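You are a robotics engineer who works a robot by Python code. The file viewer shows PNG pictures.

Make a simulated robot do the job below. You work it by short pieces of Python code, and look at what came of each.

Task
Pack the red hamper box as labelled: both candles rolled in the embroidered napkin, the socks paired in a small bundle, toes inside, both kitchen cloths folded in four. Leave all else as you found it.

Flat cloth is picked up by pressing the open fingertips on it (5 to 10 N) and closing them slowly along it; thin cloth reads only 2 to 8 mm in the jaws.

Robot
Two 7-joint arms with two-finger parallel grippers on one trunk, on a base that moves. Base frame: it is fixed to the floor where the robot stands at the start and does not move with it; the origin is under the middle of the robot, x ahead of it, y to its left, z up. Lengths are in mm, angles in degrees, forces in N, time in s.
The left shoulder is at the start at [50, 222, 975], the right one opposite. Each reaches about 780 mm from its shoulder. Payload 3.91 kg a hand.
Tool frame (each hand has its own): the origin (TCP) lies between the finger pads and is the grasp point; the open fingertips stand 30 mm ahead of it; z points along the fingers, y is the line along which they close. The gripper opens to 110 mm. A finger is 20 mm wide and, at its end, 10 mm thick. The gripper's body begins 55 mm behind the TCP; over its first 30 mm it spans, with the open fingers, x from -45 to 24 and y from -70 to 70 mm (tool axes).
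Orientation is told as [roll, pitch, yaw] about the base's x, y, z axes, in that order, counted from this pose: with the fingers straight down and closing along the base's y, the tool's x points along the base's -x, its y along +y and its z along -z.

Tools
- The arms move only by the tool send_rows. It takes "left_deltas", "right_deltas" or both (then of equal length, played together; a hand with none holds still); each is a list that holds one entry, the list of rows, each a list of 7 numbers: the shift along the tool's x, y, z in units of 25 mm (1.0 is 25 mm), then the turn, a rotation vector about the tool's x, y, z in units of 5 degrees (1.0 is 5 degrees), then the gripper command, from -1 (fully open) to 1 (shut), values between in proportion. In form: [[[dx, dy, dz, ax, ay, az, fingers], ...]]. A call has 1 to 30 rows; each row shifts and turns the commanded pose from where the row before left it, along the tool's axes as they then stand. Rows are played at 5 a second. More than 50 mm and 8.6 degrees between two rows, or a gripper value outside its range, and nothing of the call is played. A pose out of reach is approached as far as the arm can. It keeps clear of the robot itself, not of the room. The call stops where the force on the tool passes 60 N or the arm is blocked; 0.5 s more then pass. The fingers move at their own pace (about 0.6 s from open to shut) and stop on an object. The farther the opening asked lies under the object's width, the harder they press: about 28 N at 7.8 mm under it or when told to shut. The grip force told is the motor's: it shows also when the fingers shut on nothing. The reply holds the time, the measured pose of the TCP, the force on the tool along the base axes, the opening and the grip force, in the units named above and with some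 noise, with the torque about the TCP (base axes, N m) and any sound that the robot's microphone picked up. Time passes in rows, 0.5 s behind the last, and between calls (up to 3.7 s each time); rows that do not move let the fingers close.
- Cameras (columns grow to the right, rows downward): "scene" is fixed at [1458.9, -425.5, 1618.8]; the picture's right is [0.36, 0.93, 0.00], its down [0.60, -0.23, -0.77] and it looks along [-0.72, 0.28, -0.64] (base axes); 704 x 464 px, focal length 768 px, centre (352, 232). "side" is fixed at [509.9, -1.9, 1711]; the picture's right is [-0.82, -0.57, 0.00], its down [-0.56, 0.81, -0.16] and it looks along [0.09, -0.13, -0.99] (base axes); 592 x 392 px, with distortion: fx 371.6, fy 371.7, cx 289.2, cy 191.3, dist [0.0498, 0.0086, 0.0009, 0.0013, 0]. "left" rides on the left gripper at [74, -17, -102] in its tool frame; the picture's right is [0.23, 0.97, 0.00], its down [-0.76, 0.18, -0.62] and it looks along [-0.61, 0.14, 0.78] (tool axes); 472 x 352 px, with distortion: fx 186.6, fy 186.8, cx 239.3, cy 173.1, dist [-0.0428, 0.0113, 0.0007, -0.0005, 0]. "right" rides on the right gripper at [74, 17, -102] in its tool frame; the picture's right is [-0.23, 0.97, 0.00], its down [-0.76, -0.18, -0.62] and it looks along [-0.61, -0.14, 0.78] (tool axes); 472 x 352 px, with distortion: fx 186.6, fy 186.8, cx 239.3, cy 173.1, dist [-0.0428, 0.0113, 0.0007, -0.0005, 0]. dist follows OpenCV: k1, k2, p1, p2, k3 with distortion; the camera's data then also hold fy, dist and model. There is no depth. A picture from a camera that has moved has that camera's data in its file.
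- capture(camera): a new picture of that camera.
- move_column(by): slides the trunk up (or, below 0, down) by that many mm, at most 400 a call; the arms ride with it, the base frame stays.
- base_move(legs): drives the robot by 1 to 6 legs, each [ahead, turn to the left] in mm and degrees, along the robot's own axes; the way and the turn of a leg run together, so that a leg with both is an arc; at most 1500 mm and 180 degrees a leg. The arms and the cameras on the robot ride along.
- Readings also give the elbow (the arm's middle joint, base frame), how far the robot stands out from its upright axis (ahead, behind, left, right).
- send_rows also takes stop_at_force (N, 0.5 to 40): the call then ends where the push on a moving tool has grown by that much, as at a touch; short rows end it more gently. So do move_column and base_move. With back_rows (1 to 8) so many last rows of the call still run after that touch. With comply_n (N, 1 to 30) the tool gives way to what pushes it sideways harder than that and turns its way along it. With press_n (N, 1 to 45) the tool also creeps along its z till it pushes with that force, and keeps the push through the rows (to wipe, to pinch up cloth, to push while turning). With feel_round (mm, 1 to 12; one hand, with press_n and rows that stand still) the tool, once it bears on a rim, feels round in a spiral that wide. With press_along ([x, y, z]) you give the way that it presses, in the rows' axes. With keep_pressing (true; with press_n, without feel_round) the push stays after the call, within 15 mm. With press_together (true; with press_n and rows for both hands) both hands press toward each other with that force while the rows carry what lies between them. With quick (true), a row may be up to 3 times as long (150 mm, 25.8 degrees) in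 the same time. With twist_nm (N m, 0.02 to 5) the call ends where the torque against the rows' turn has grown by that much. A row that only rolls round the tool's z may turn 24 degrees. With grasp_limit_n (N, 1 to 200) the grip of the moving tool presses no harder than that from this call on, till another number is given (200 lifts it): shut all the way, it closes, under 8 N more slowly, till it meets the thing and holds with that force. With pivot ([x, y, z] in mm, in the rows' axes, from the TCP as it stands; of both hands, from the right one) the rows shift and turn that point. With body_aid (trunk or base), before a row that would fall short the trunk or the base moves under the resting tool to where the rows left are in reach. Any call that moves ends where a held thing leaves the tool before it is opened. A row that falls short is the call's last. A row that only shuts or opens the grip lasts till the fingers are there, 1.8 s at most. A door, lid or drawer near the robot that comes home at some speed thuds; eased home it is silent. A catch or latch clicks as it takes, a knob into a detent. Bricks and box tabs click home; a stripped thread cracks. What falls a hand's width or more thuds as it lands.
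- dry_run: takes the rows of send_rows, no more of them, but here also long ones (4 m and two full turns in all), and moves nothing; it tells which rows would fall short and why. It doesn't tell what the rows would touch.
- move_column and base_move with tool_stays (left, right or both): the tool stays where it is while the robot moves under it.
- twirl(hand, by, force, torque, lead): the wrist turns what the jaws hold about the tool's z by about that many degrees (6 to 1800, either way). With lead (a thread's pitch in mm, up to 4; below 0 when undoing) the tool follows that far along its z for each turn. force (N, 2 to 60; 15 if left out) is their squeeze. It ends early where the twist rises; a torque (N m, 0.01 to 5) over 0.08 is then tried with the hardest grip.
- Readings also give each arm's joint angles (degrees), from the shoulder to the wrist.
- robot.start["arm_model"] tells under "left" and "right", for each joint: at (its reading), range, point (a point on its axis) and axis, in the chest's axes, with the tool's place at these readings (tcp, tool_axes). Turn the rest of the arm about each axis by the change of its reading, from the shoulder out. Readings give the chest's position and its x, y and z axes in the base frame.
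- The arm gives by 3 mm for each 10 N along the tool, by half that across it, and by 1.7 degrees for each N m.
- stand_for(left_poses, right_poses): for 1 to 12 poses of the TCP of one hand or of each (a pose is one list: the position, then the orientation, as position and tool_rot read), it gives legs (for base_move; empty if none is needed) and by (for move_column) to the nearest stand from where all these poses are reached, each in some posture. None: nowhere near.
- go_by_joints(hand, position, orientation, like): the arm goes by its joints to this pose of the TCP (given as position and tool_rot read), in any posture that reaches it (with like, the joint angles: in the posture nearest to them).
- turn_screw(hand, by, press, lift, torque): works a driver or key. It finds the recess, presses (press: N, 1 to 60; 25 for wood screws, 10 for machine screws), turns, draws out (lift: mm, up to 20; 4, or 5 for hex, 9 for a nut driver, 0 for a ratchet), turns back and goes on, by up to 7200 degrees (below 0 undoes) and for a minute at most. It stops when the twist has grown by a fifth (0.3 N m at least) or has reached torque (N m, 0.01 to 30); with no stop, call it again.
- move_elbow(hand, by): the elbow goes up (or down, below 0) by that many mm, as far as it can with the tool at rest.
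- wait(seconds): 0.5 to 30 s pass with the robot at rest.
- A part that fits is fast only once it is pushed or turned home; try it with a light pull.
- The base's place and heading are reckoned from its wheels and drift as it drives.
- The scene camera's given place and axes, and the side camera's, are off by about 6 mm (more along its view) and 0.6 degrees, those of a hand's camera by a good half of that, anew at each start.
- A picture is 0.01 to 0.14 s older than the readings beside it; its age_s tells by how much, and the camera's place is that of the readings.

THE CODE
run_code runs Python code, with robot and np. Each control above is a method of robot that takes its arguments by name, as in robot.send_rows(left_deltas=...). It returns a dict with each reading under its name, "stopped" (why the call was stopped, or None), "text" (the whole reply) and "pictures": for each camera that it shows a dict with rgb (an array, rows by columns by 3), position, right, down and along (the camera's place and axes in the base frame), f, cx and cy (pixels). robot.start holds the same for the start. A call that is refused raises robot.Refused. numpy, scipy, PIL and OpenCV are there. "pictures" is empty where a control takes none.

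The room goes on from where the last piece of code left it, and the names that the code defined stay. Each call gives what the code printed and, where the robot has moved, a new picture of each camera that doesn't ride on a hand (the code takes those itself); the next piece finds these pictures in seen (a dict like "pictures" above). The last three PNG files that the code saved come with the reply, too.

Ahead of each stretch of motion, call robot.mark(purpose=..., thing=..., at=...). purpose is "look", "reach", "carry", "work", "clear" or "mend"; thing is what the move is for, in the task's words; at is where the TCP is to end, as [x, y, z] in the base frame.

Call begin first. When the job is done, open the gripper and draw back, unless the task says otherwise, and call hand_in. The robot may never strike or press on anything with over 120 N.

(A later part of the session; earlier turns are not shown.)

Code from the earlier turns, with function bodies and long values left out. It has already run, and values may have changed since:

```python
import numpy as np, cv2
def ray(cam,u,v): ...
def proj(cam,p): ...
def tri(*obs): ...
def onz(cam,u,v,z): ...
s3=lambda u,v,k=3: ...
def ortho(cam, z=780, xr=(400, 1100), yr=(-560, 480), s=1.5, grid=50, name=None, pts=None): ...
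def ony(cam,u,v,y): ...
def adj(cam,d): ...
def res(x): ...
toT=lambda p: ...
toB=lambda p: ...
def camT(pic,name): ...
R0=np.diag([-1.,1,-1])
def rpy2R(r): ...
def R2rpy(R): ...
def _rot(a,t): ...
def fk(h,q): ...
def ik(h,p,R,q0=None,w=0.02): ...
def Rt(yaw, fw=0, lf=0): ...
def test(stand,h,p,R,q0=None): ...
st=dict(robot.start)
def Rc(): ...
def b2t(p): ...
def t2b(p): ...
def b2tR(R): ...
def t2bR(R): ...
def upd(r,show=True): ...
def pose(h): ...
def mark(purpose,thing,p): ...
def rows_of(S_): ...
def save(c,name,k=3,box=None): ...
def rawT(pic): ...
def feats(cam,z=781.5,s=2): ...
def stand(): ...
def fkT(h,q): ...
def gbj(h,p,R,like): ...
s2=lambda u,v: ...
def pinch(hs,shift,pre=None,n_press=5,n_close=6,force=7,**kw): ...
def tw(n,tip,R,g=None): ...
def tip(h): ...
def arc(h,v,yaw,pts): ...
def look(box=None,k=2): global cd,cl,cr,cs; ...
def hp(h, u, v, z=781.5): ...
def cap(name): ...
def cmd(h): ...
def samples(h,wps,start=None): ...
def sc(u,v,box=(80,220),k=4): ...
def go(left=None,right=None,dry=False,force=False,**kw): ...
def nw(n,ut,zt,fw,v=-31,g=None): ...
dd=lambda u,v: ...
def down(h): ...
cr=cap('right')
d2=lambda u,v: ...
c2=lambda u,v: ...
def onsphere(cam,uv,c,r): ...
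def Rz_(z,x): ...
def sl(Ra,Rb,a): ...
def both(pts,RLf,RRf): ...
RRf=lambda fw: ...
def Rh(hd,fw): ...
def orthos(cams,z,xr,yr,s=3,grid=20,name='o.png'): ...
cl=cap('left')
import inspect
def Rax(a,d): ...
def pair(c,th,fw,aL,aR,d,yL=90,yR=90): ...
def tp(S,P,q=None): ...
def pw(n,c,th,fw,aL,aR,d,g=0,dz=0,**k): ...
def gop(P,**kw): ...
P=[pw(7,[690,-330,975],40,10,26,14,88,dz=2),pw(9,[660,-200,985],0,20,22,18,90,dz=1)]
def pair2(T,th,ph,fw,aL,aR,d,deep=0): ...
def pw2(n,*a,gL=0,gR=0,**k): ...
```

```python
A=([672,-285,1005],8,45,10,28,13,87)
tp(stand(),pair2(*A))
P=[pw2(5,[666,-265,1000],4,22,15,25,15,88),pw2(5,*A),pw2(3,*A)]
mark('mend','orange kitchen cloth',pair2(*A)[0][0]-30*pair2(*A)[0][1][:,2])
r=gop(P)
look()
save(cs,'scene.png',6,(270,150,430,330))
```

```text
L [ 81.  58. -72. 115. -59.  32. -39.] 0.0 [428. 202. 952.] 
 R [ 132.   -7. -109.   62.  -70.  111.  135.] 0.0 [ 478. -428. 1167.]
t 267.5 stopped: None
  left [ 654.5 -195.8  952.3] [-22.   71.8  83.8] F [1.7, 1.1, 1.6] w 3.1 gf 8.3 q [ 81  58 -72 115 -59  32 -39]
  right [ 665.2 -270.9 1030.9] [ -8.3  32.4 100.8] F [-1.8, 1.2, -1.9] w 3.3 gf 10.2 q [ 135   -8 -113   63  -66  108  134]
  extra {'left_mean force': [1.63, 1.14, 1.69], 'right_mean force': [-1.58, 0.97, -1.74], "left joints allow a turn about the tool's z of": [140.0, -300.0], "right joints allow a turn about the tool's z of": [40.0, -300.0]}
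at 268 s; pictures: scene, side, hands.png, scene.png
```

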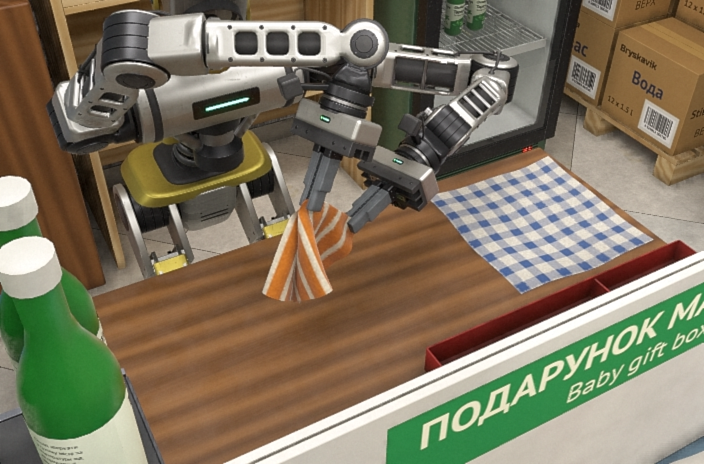

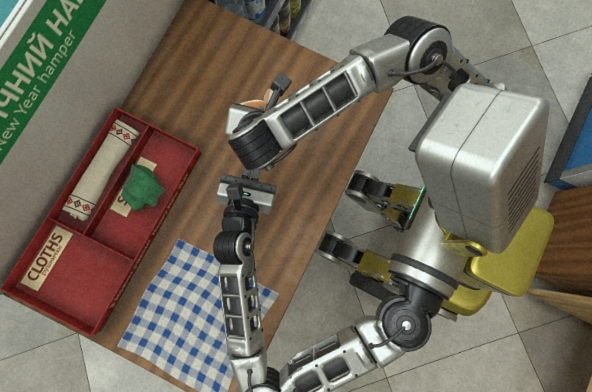

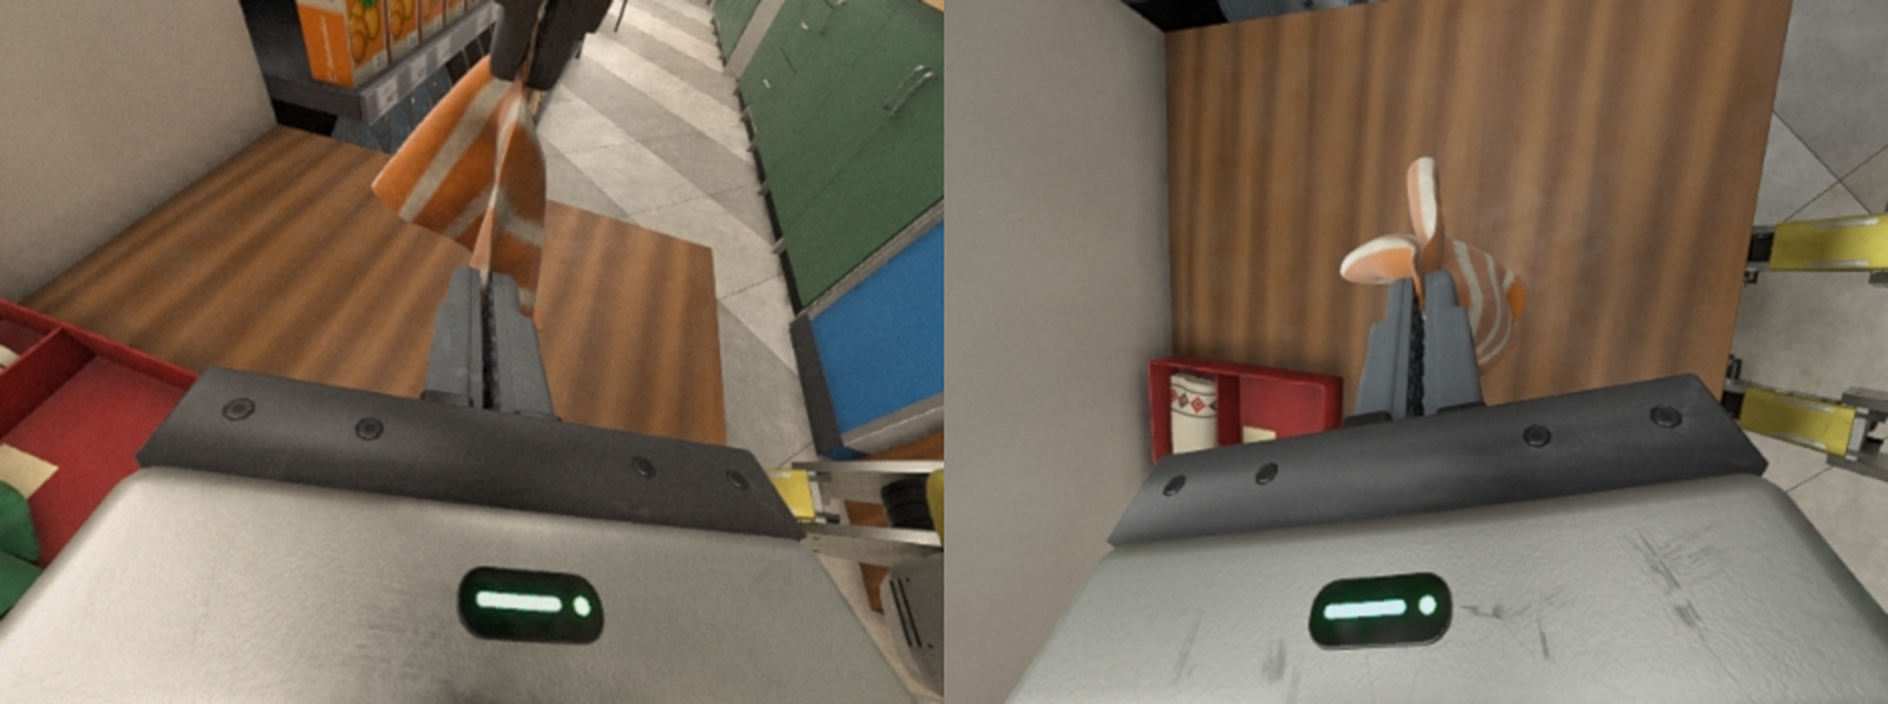

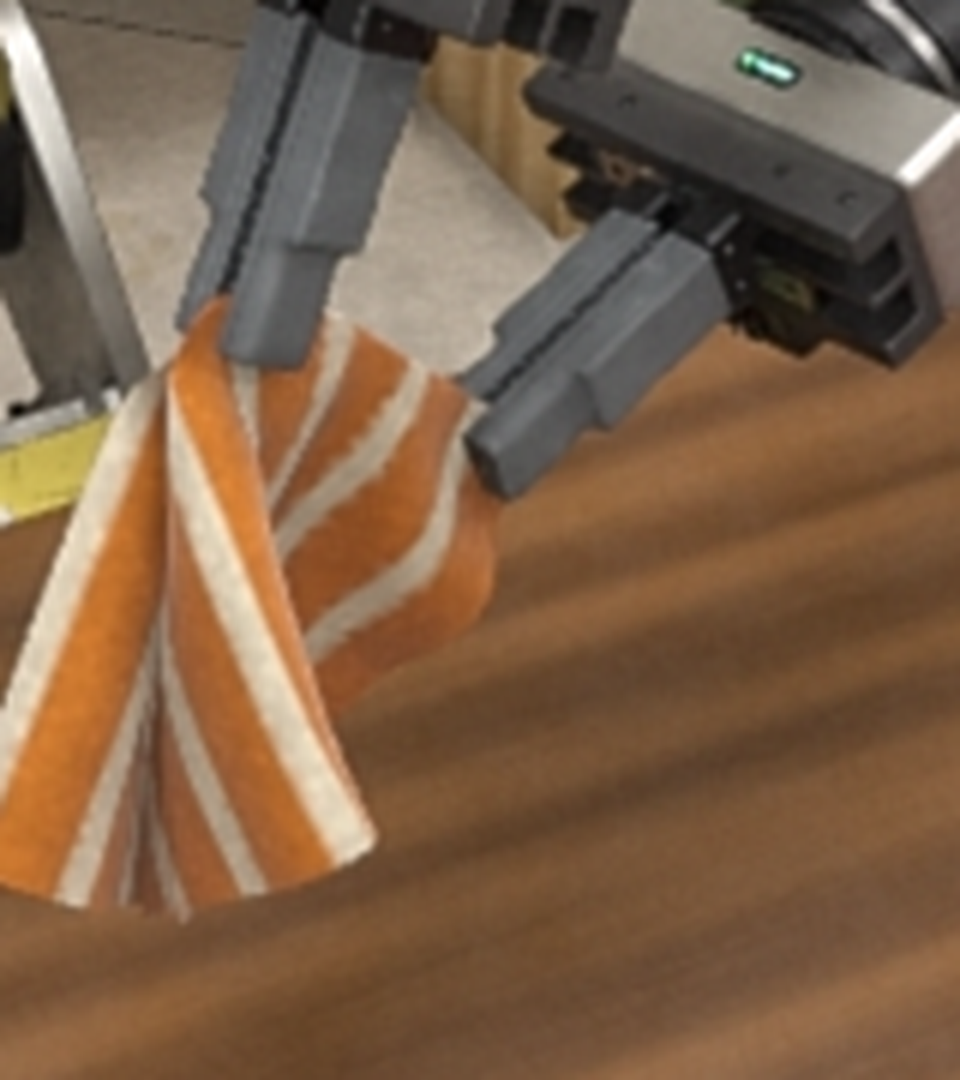

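```python
look()
save(cs,'scene.png',9,(250,190,380,315))
save(cl,'a.png',7,(170,10,310,180))
save(cr,'b.png',8,(180,60,310,200))
```

```text
at 268 s; pictures: scene.png, a.png, b.png
```

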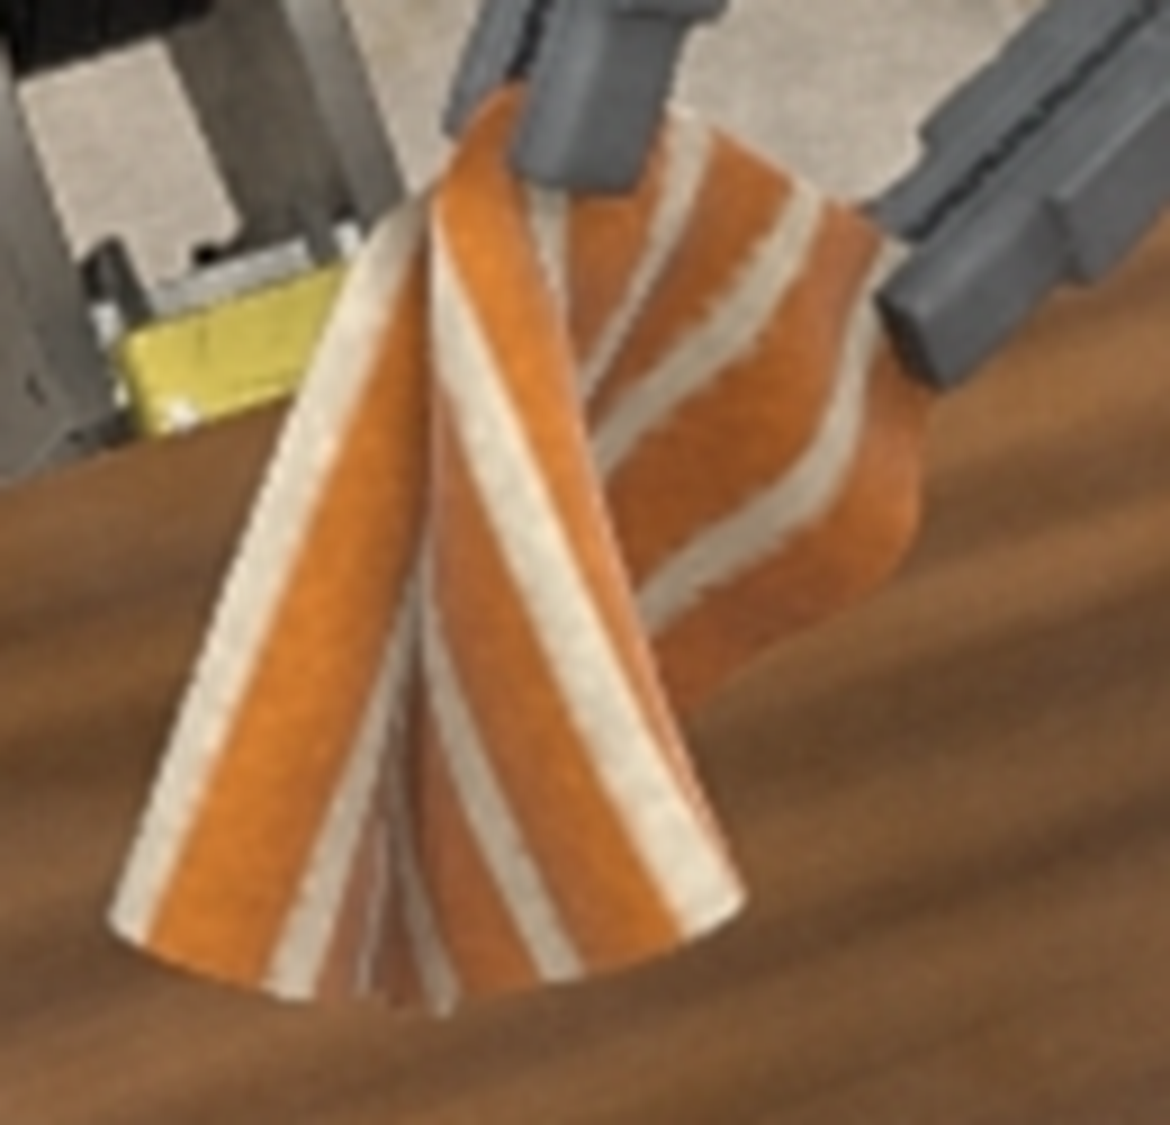

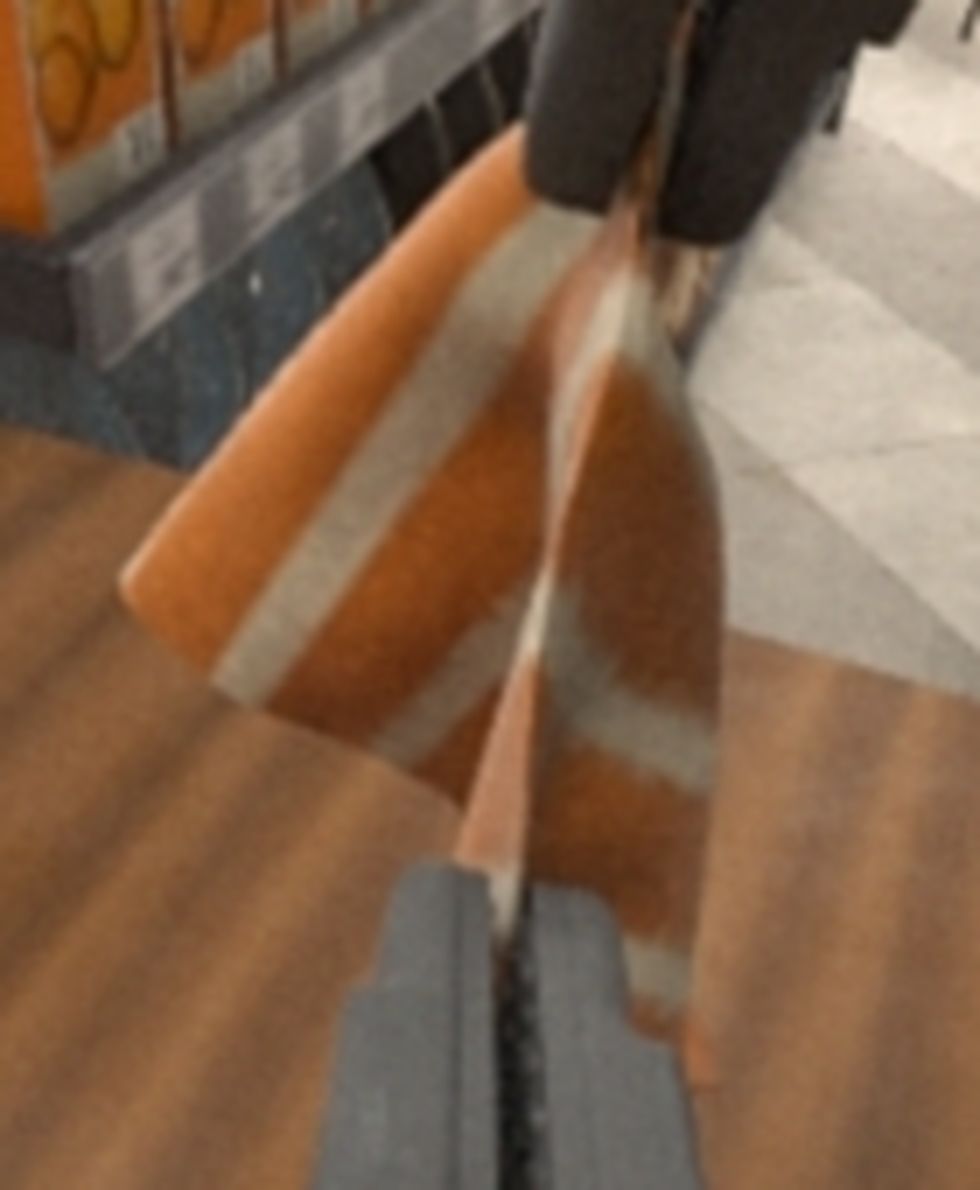

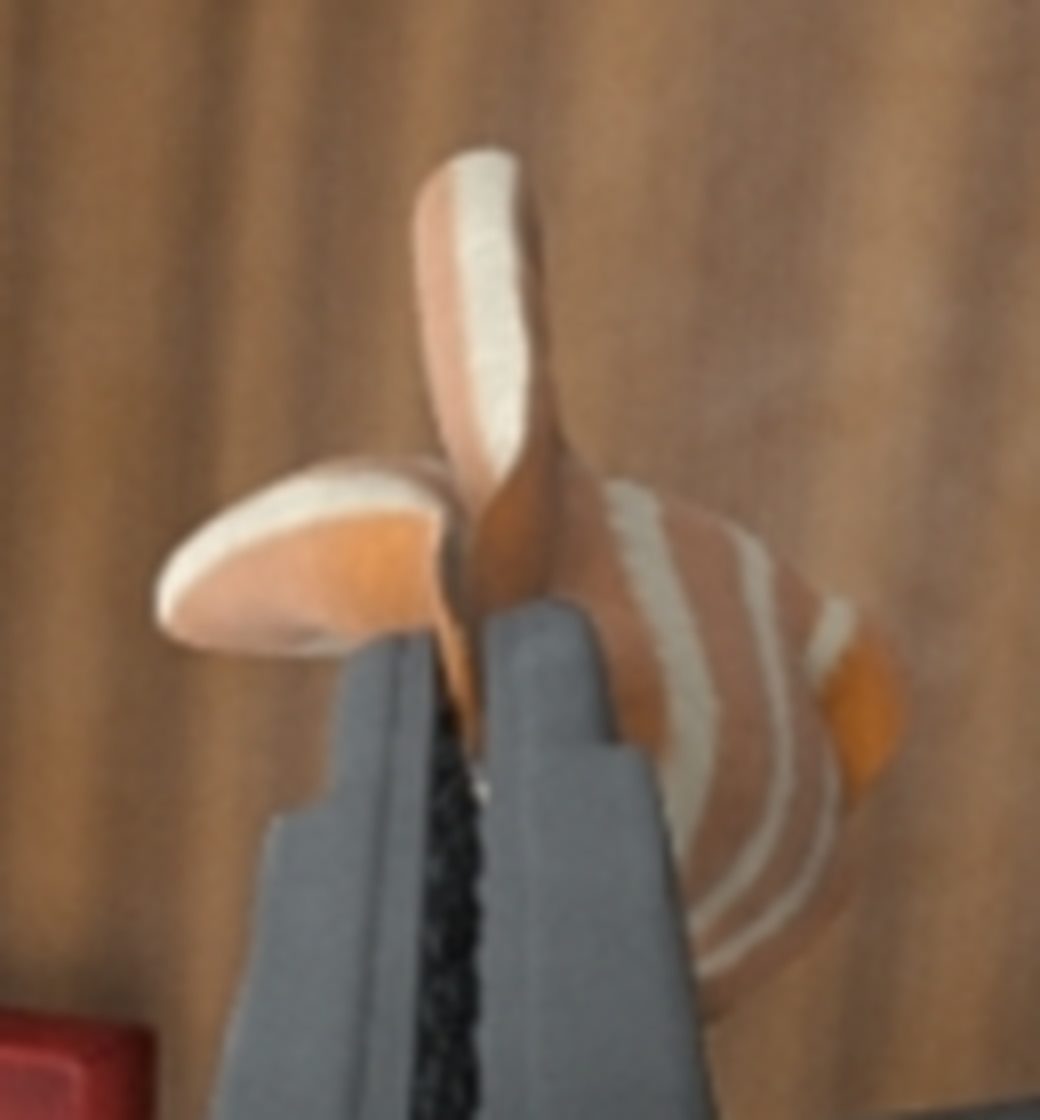

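```python
A2=([672,-285,1005],14,45,10,26,13,90)
(p,RL),_=pair2(*A2,deep=28)
print(p,tip('left'))
mark('mend','orange kitchen cloth',p-30*RL[:,2])
p0=tip('left');R0_=pose('left')[1]
r=go(left=[tw(1,p0+0.1*(p-p0),sl(R0_,RL,.1),30),tw(3,p,RL,50),(2,None,None,50)])
look()
save(cs,'scene.png',8,(250,180,390,320))
save(cl,'a.png',6,(150,10,330,210))
```

```text
[ 661.393994   -242.46163336  921.56139982] [ 662.84714223 -223.32499835  943.61224319]
t 269.3 stopped: None
  left [ 650.3 -217.3  930.7] [-22.6  70.2  89.9] F [1.1, 0.5, 1.9] w 49.9 gf 0.1 q [ 90  57 -87 121 -83  21 -14]
  right [ 665.1 -270.8 1031.3] [ -8.4  32.3 100.8] F [-0.8, 1.2, -1.9] w 3.3 gf 10.9 q [ 135   -8 -113   63  -66  108  134]
  extra {'left_mean force': [1.12, 0.79, 1.62], 'right_mean force': [-1.25, 1.16, -1.82], "left joints allow a turn about the tool's z of": [160.0, -330.0]}
at 270 s; pictures: scene, side, hands.png, scene.png, a.png
```

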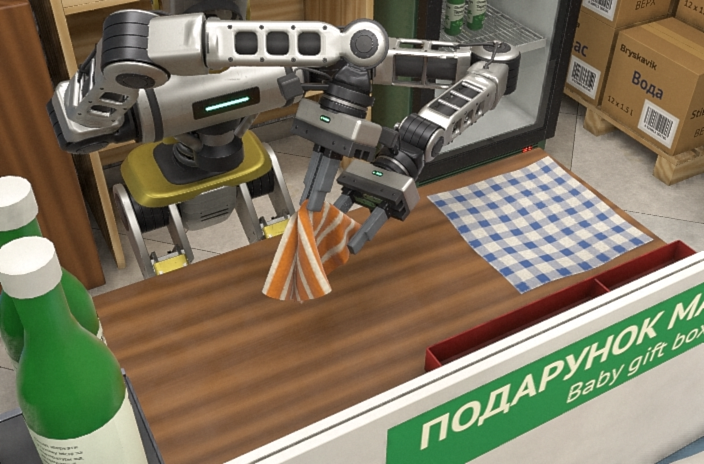

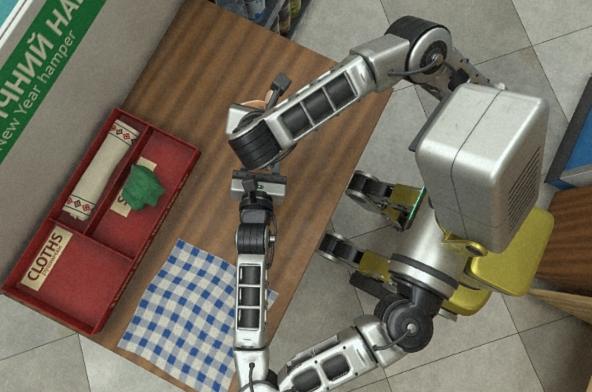

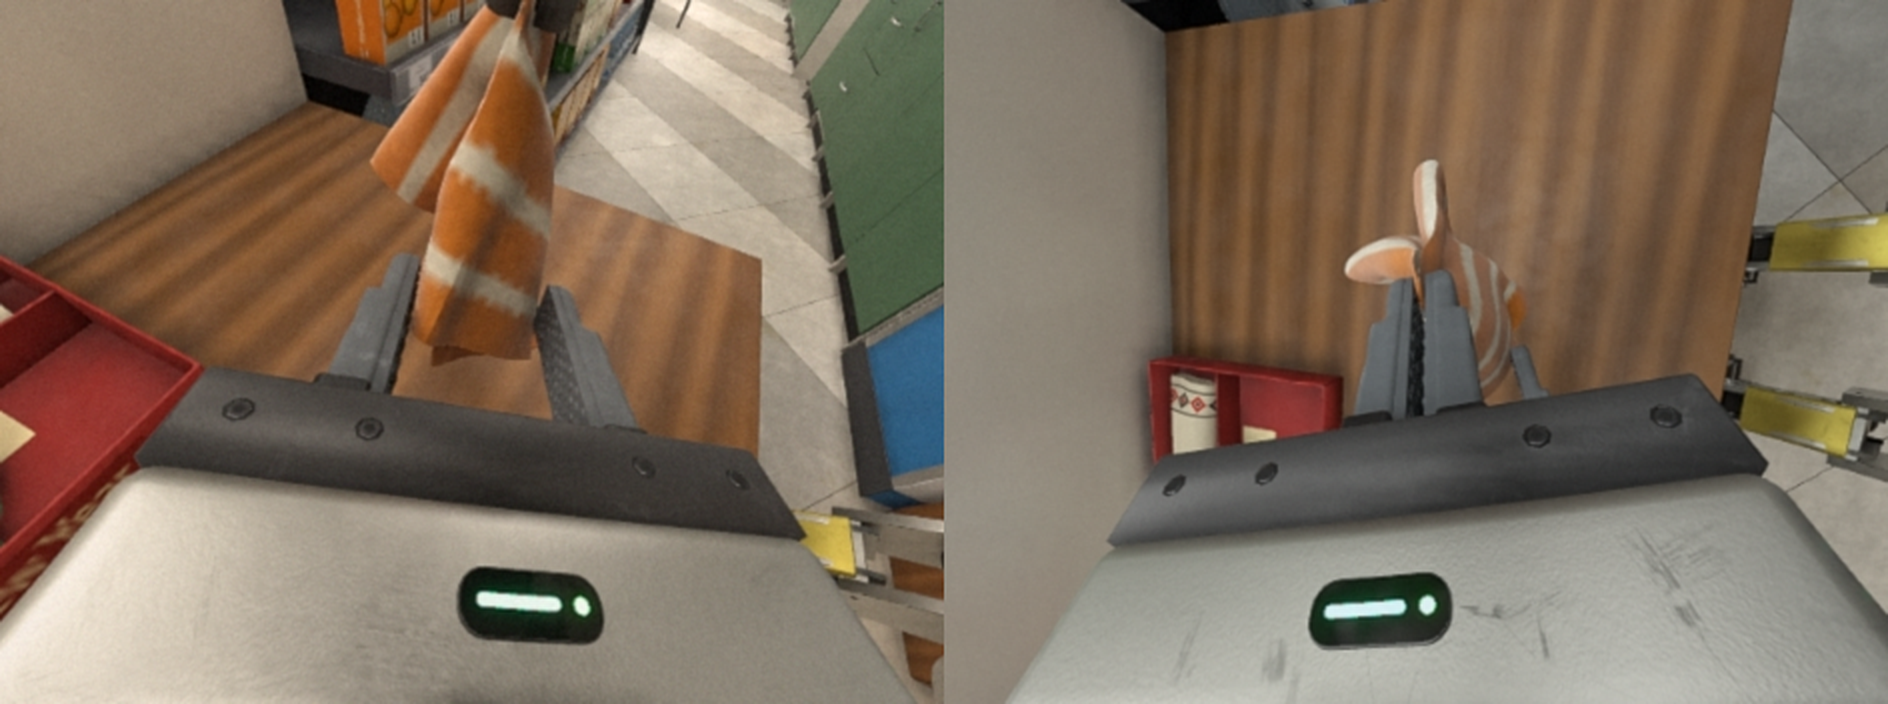

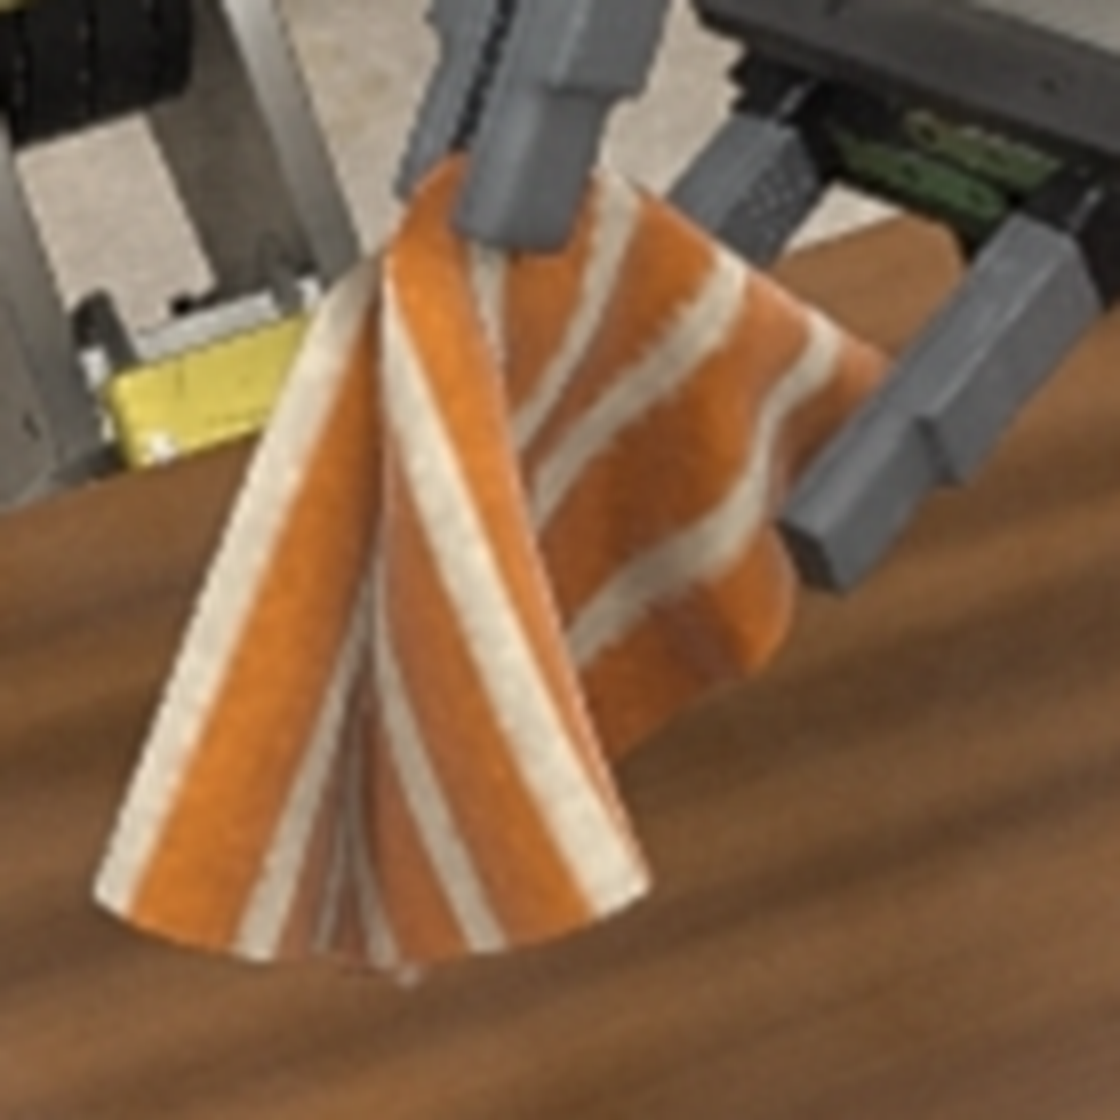

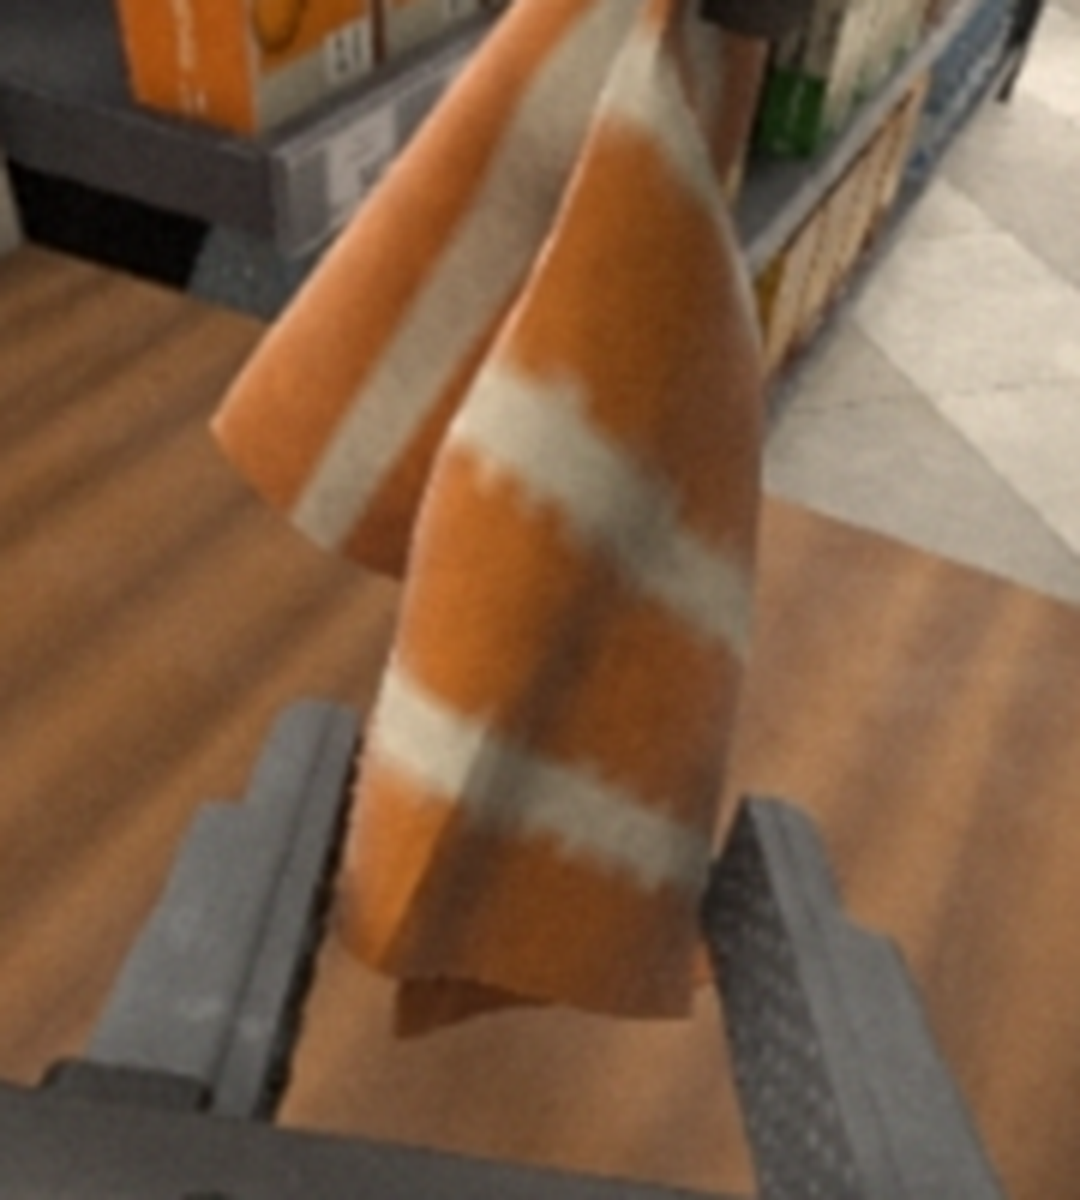

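```python
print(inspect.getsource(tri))
look()
save(cl,'a.png',10,(180,100,300,210))
pL,RLc=pose('left')
def intool(p): return (RLc.T@(np.array(p)-tip('left'))).round(1)
for a_,b_ in [((216.3,182.5),(349.4,255)),((216.3,182.5),(345,263)),((210,169),(362,226))]:
    res=tri([(cl,*a_),(cs,*b_)]) if len(inspect.signature(tri).parameters)==1 else tri(cl,a_,cs,b_)
    print(res)
print(tip('right'),tip('left'))
```

```text
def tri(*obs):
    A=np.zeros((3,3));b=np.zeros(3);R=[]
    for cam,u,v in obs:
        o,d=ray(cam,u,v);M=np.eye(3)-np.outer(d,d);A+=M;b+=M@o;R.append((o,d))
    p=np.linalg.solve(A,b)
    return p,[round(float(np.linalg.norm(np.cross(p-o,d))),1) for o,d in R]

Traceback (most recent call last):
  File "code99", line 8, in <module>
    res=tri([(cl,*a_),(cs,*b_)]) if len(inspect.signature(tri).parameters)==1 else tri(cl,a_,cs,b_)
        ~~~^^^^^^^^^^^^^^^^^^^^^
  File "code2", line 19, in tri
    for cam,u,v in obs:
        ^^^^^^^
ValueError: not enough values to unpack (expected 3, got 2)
at 270 s; pictures: hands.png, a.png
```

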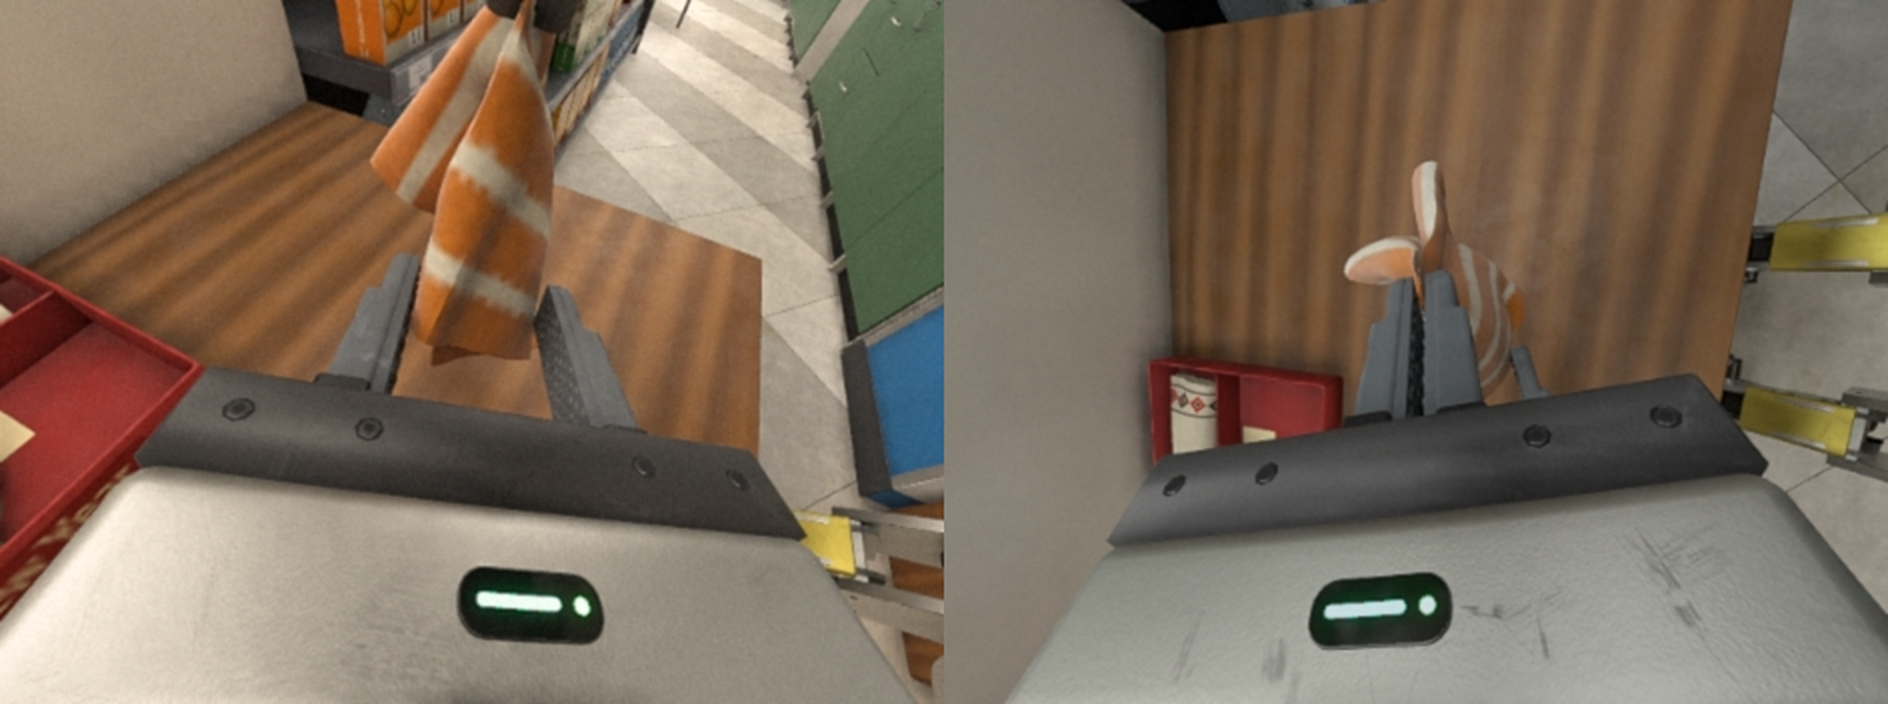

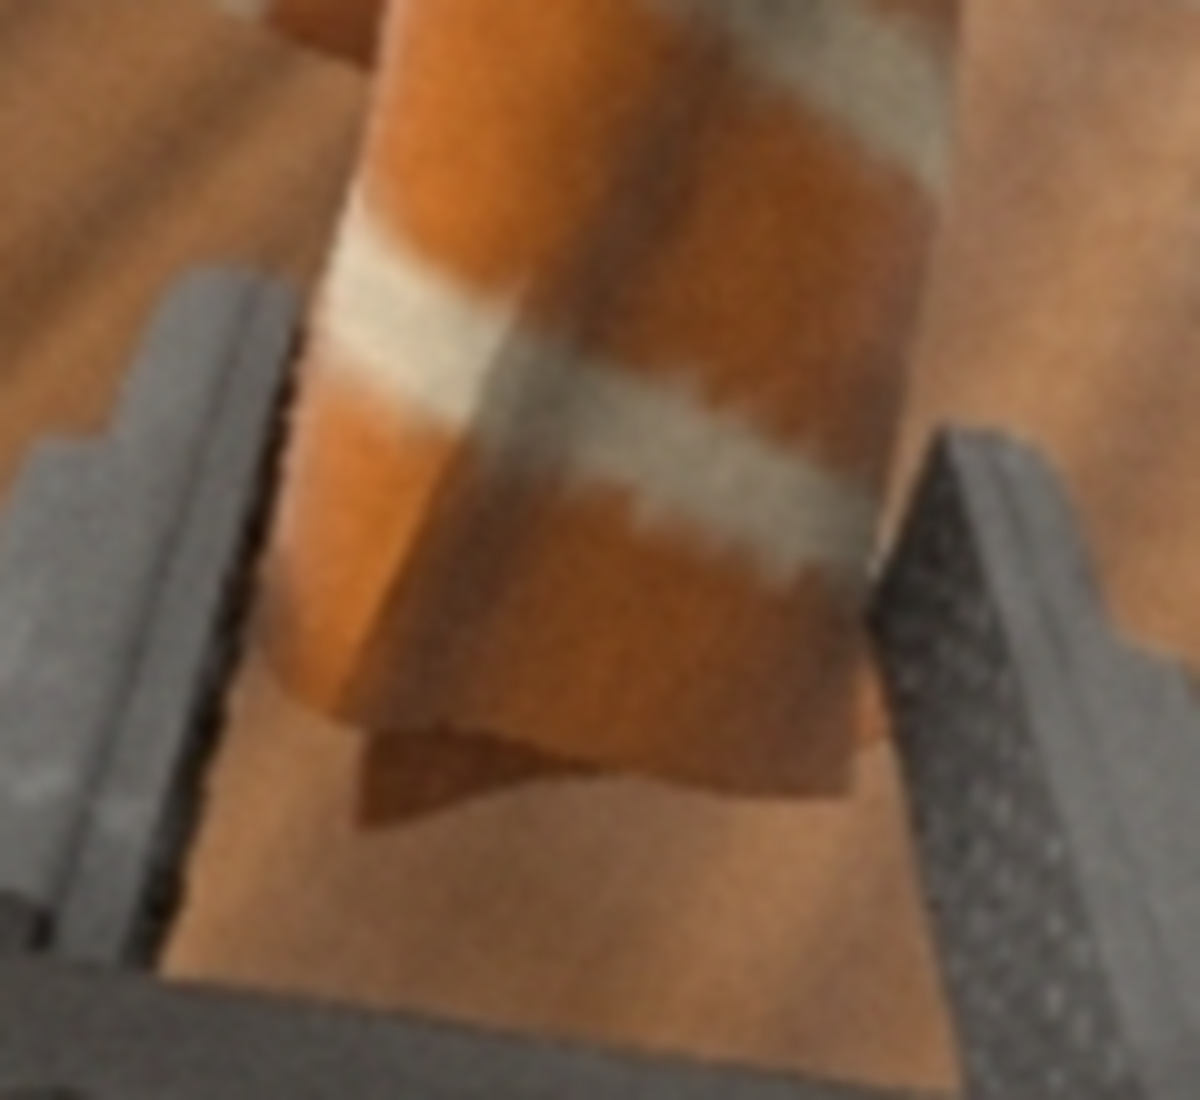

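```python
for a_,b_ in [((216.3,182.5),(349.4,255)),((216.3,182.5),(345,263)),((210,169),(362,226)),((213,130),(352.5,221))]:
    p_,e=tri((cl,*a_),(cs,*b_));print(p_.round(),e,'tool',intool(p_),'r',np.linalg.norm(p_-tip('right')).round())
# points on the left-camera rays at given radius from the apex
apex=tip('right')-12*pose('right')[1][:,2]+np.array([0,-12,10])
for px in [(216.3,182.5),(213,172),(264,179)]:
    o,d=ray(cl,*px)
    for s in range(100,260,20):
        q=o+s*d;print(px,s,q.round(),intool(q),round(np.linalg.norm(q-apex)),proj(cs,q[None])[0].round())
```

```text
[ 668. -222.  891.] [2.4, 2.4] tool [-35.8  -9.9  -6.6] r 132.0
[ 671. -229.  880.] [3.9, 3.9] tool [-43.9  -8.3   3.7] r 138.0
[ 665. -204.  936.] [0.6, 0.6] tool [  0.3 -19.2 -38. ] r 108.0
[ 670. -220.  954.] [1.0, 1.0] tool [ 22.8 -20.2 -27.6] r 84.0
(216.3, 182.5) 100 [ 653. -192.  947.] [  6.9 -13.9 -56.3] 128 [365. 213.]
(216.3, 182.5) 120 [ 658. -200.  930.] [ -6.5 -13.3 -41.4] 133 [361. 226.]
(216.3, 182.5) 140 [ 663. -209.  913.] [-19.8 -12.7 -26.5] 141 [357. 239.]
(216.3, 182.5) 160 [ 668. -218.  895.] [-33.1 -12.1 -11.6] 150 [354. 252.]
(216.3, 182.5) 180 [ 674. -226.  878.] [-46.5 -11.4   3.3] 162 [350. 265.]
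(216.3, 182.5) 200 [ 679. -235.  861.] [-59.8 -10.8  18.2] 175 [346. 278.]
(216.3, 182.5) 220 [ 684. -244.  843.] [-73.2 -10.2  33.1] 190 [343. 291.]
(216.3, 182.5) 240 [ 689. -252.  826.] [-86.5  -9.6  48. ] 205 [339. 304.]
(213, 172) 100 [ 657. -195.  950.] [ 10.8 -16.6 -52.9] 124 [364. 213.]
(213, 172) 120 [ 663. -204.  933.] [ -1.8 -16.5 -37.3] 128 [360. 227.]
(213, 172) 140 [ 669. -214.  917.] [-14.3 -16.5 -21.7] 134 [356. 240.]
(213, 172) 160 [ 675. -223.  900.] [-26.9 -16.4  -6.2] 144 [352. 253.]
(213, 172) 180 [ 680. -232.  883.] [-39.4 -16.3   9.4] 155 [349. 267.]
(213, 172) 200 [ 686. -242.  867.] [-52.  -16.2  25. ] 168 [345. 280.]
(213, 172) 220 [ 692. -251.  850.] [-64.5 -16.1  40.5] 182 [341. 293.]
(213, 172) 240 [ 698. -260.  833.] [-77.1 -16.   56.1] 198 [337. 306.]
(264, 179) 100 [ 631. -204.  950.] [ 14.1  10.4 -55.2] 122 [350. 205.]
(264, 179) 120 [ 632. -215.  934.] [  2.2  15.9 -40.1] 126 [343. 216.]
(264, 179) 140 [ 632. -226.  917.] [ -9.7  21.4 -25. ] 133 [337. 228.]
(264, 179) 160 [ 633. -237.  901.] [-21.6  26.9  -9.9] 142 [330. 239.]
(264, 179) 180 [ 634. -248.  884.] [-33.5  32.4   5.3] 153 [324. 251.]
(264, 179) 200 [ 635. -259.  867.] [-45.4  37.9  20.4] 166 [317. 262.]
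(264, 179) 220 [ 635. -270.  851.] [-57.3  43.4  35.5] 180 [311. 273.]
(264, 179) 240 [ 636. -281.  834.] [-69.2  48.9  50.6] 195 [305. 284.]
at 270 s; pictures: none, as the robot has not moved
```

```python
qL=np.array(st['left_joint angles']);qR=np.array(st['right_joint angles'])
for A3 in [([740,-330,1015],35,70,5,20,14,92),([740,-360,1015],28,70,8,20,14,92),([760,-350,1020],35,72,5,18,15,92),([720,-380,1020],28,70,8,20,14,92)]:
    print(A3);tp(stand(),pair2(*A3,deep=5))
    gop([pw2(10,*A3,deep=5,gL=70)],dry=True)
```

```text
([740, -330, 1015], 35, 70, 5, 20, 14, 92)
 L [  45.   27.  -47.  115. -148.   32.   20.] 0.0 [456.  82. 793.] 
 R [ 137.   -7. -122.   73.  -86.   98.  113.] 0.0 [ 466. -432. 1183.]
every row is in reach
([740, -360, 1015], 28, 70, 8, 20, 14, 92)
 L [  49.   25.  -51.  110. -143.   29.   16.] 0.0 [472.  71. 804.] 
 R [ 137.   -4. -124.   76.  -86.   99.  115.] 0.0 [ 467. -449. 1186.]
every row is in reach
([760, -350, 1020], 35, 72, 5, 18, 15, 92)
 L [  48.   22.  -48.  109. -148.   32.   20.] 0.0 [474.  59. 799.] 
 R [ 136.   -5. -125.   72.  -88.   96.  110.] 0.0 [ 470. -440. 1181.]
every row is in reach
([720, -380, 1020], 28, 70, 8, 20, 14, 92)
 L [  47.   21.  -50.  113. -149.   33.   20.] 0.0 [472.  52. 793.] 
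 R [ 140.    1. -123.   84.  -86.  100.  118.] 0.0 [ 457. -474. 1198.]
every row is in reach
at 270 s; pictures: scene, side
```

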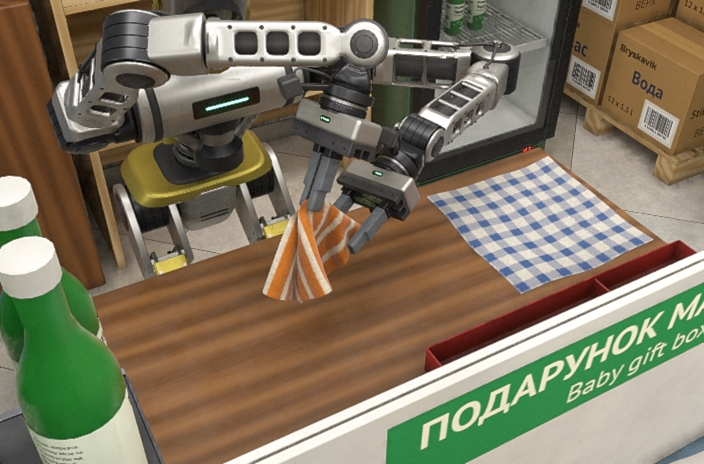

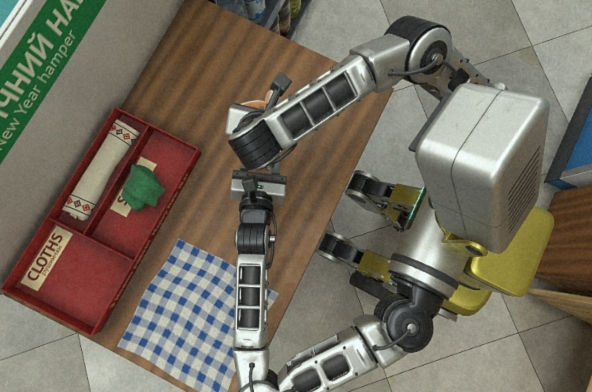

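```python
def cfg(T,thR,thL,ph,fwL,aL,aR,d,deep):
    (p,_),(q,RR)=pair2(T,thR,ph,5,aL,aR,d,deep=deep)
    RL=Rax('z',thL)@Rax('x',-ph)@Rax('y',-fwL)@Rax('x',-aL)@Rax('z',90)@R0
    return (p,RL),(q,RR)
for c_ in [([700,-340,1050],28,5,68,0,17,13,92,0),([690,-360,1060],24,0,68,0,17,13,92,0),([680,-380,1060],20,0,68,0,17,13,92,0)]:
    PP=cfg(*c_);print(c_,PP[0][0].round());tp(stand(),PP)
    go(left=[tw(8,*PP[0],70)],right=[tw(8,*PP[1],0)],dry=True)
print(st['left_elbow'] if 'left_elbow' in st else [k for k in st])
```

```text
([700, -340, 1050], 28, 5, 68, 0, 17, 13, 92, 0) [ 684. -310.  965.]
 L [ 69.  36. -59.  99. -52.  38. -50.] 0.0 [492. 122. 894.] 
 R [ 141.   -6. -119.   73.  -81.  107.  115.] 0.0 [ 449. -436. 1199.]
every row is in reach
([690, -360, 1060], 24, 0, 68, 0, 17, 13, 92, 0) [ 676. -329.  975.]
 L [ 70.  32. -59.  95. -49.  43. -52.] 0.0 [505. 102. 897.] 
 R [ 142.   -4. -120.   75.  -79.  109.  116.] 0.0 [ 445. -447. 1205.]
every row is in reach
([680, -380, 1060], 20, 0, 68, 0, 17, 13, 92, 0) [ 668. -348.  975.]
 L [ 71.  30. -60.  96. -52.  40. -49.] 0.0 [510.  93. 898.] 
 R [ 143.   -2. -120.   77.  -78.  111.  119.] 0.0 [ 444. -459. 1208.]
every row is in reach
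[402.0, 247.0, 977.0]
at 270 s; pictures: scene, side
```

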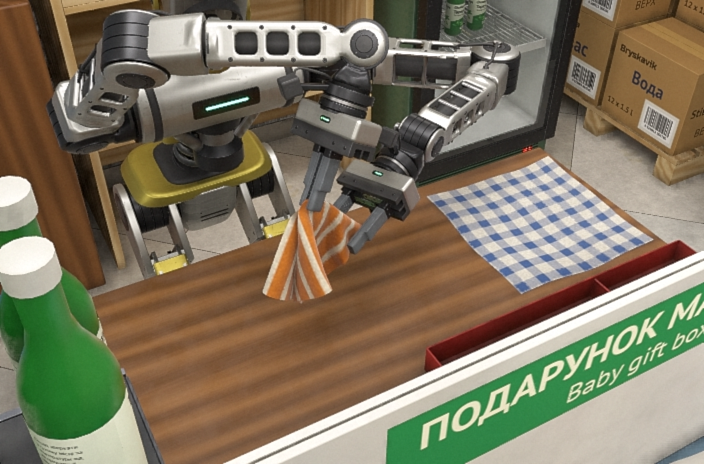

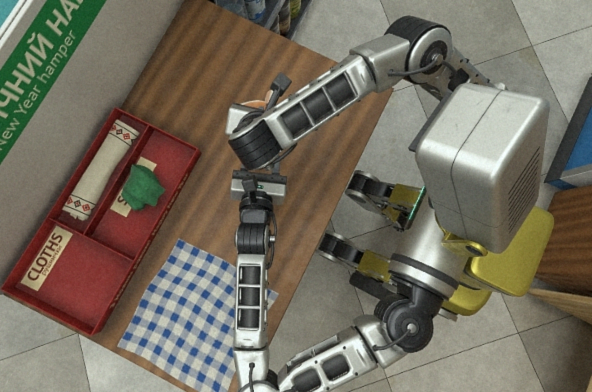

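```python
c_=([698,-345,1068],28,3,68,0,17,13,94,8)
PP=cfg(*c_);tp(stand(),PP)
mark('mend','orange kitchen cloth',PP[0][0]-30*PP[0][1][:,2])
r=go(left=[tw(8,*PP[0],76),(3,None,None,76)],right=[tw(8,*PP[1],0),(3,None,None,0)])
print(b2t(st['left_elbow']))
look()
save(cs,'scene.png',7,(210,140,380,310))
save(cl,'a.png',6,(150,0,330,210))
```

```text
L [ 71.  33. -59.  96. -51.  41. -50.] 0.0 [502. 109. 901.] 
 R [ 143.   -5. -119.   72.  -81.  107.  112.] 0.0 [ 444. -440. 1205.]
t 272.9 stopped: None
  left [ 683.4 -290.9  979.9] [ 5.6 85.  98.5] F [1.0, 1.5, 2.3] w 75.9 gf 0.0 q [ 73  34 -63  96 -46  39 -52]
  right [ 683.5 -325.  1084.2] [ -3.2  54.8 119.6] F [-1.1, 2.0, -1.8] w 3.3 gf 10.4 q [ 144   -6 -121   72  -78  106  112]
  extra {'left_mean force': [0.78, 1.14, 2.29], 'right_mean force': [-1.05, 1.99, -1.84], "left joints allow a turn about the tool's z of": [130.0, -300.0], "right joints allow a turn about the tool's z of": [60.0, -280.0]}
[502.65503038 113.86496475 910.        ]
at 273 s; pictures: scene, side, hands.png, scene.png, a.png
```

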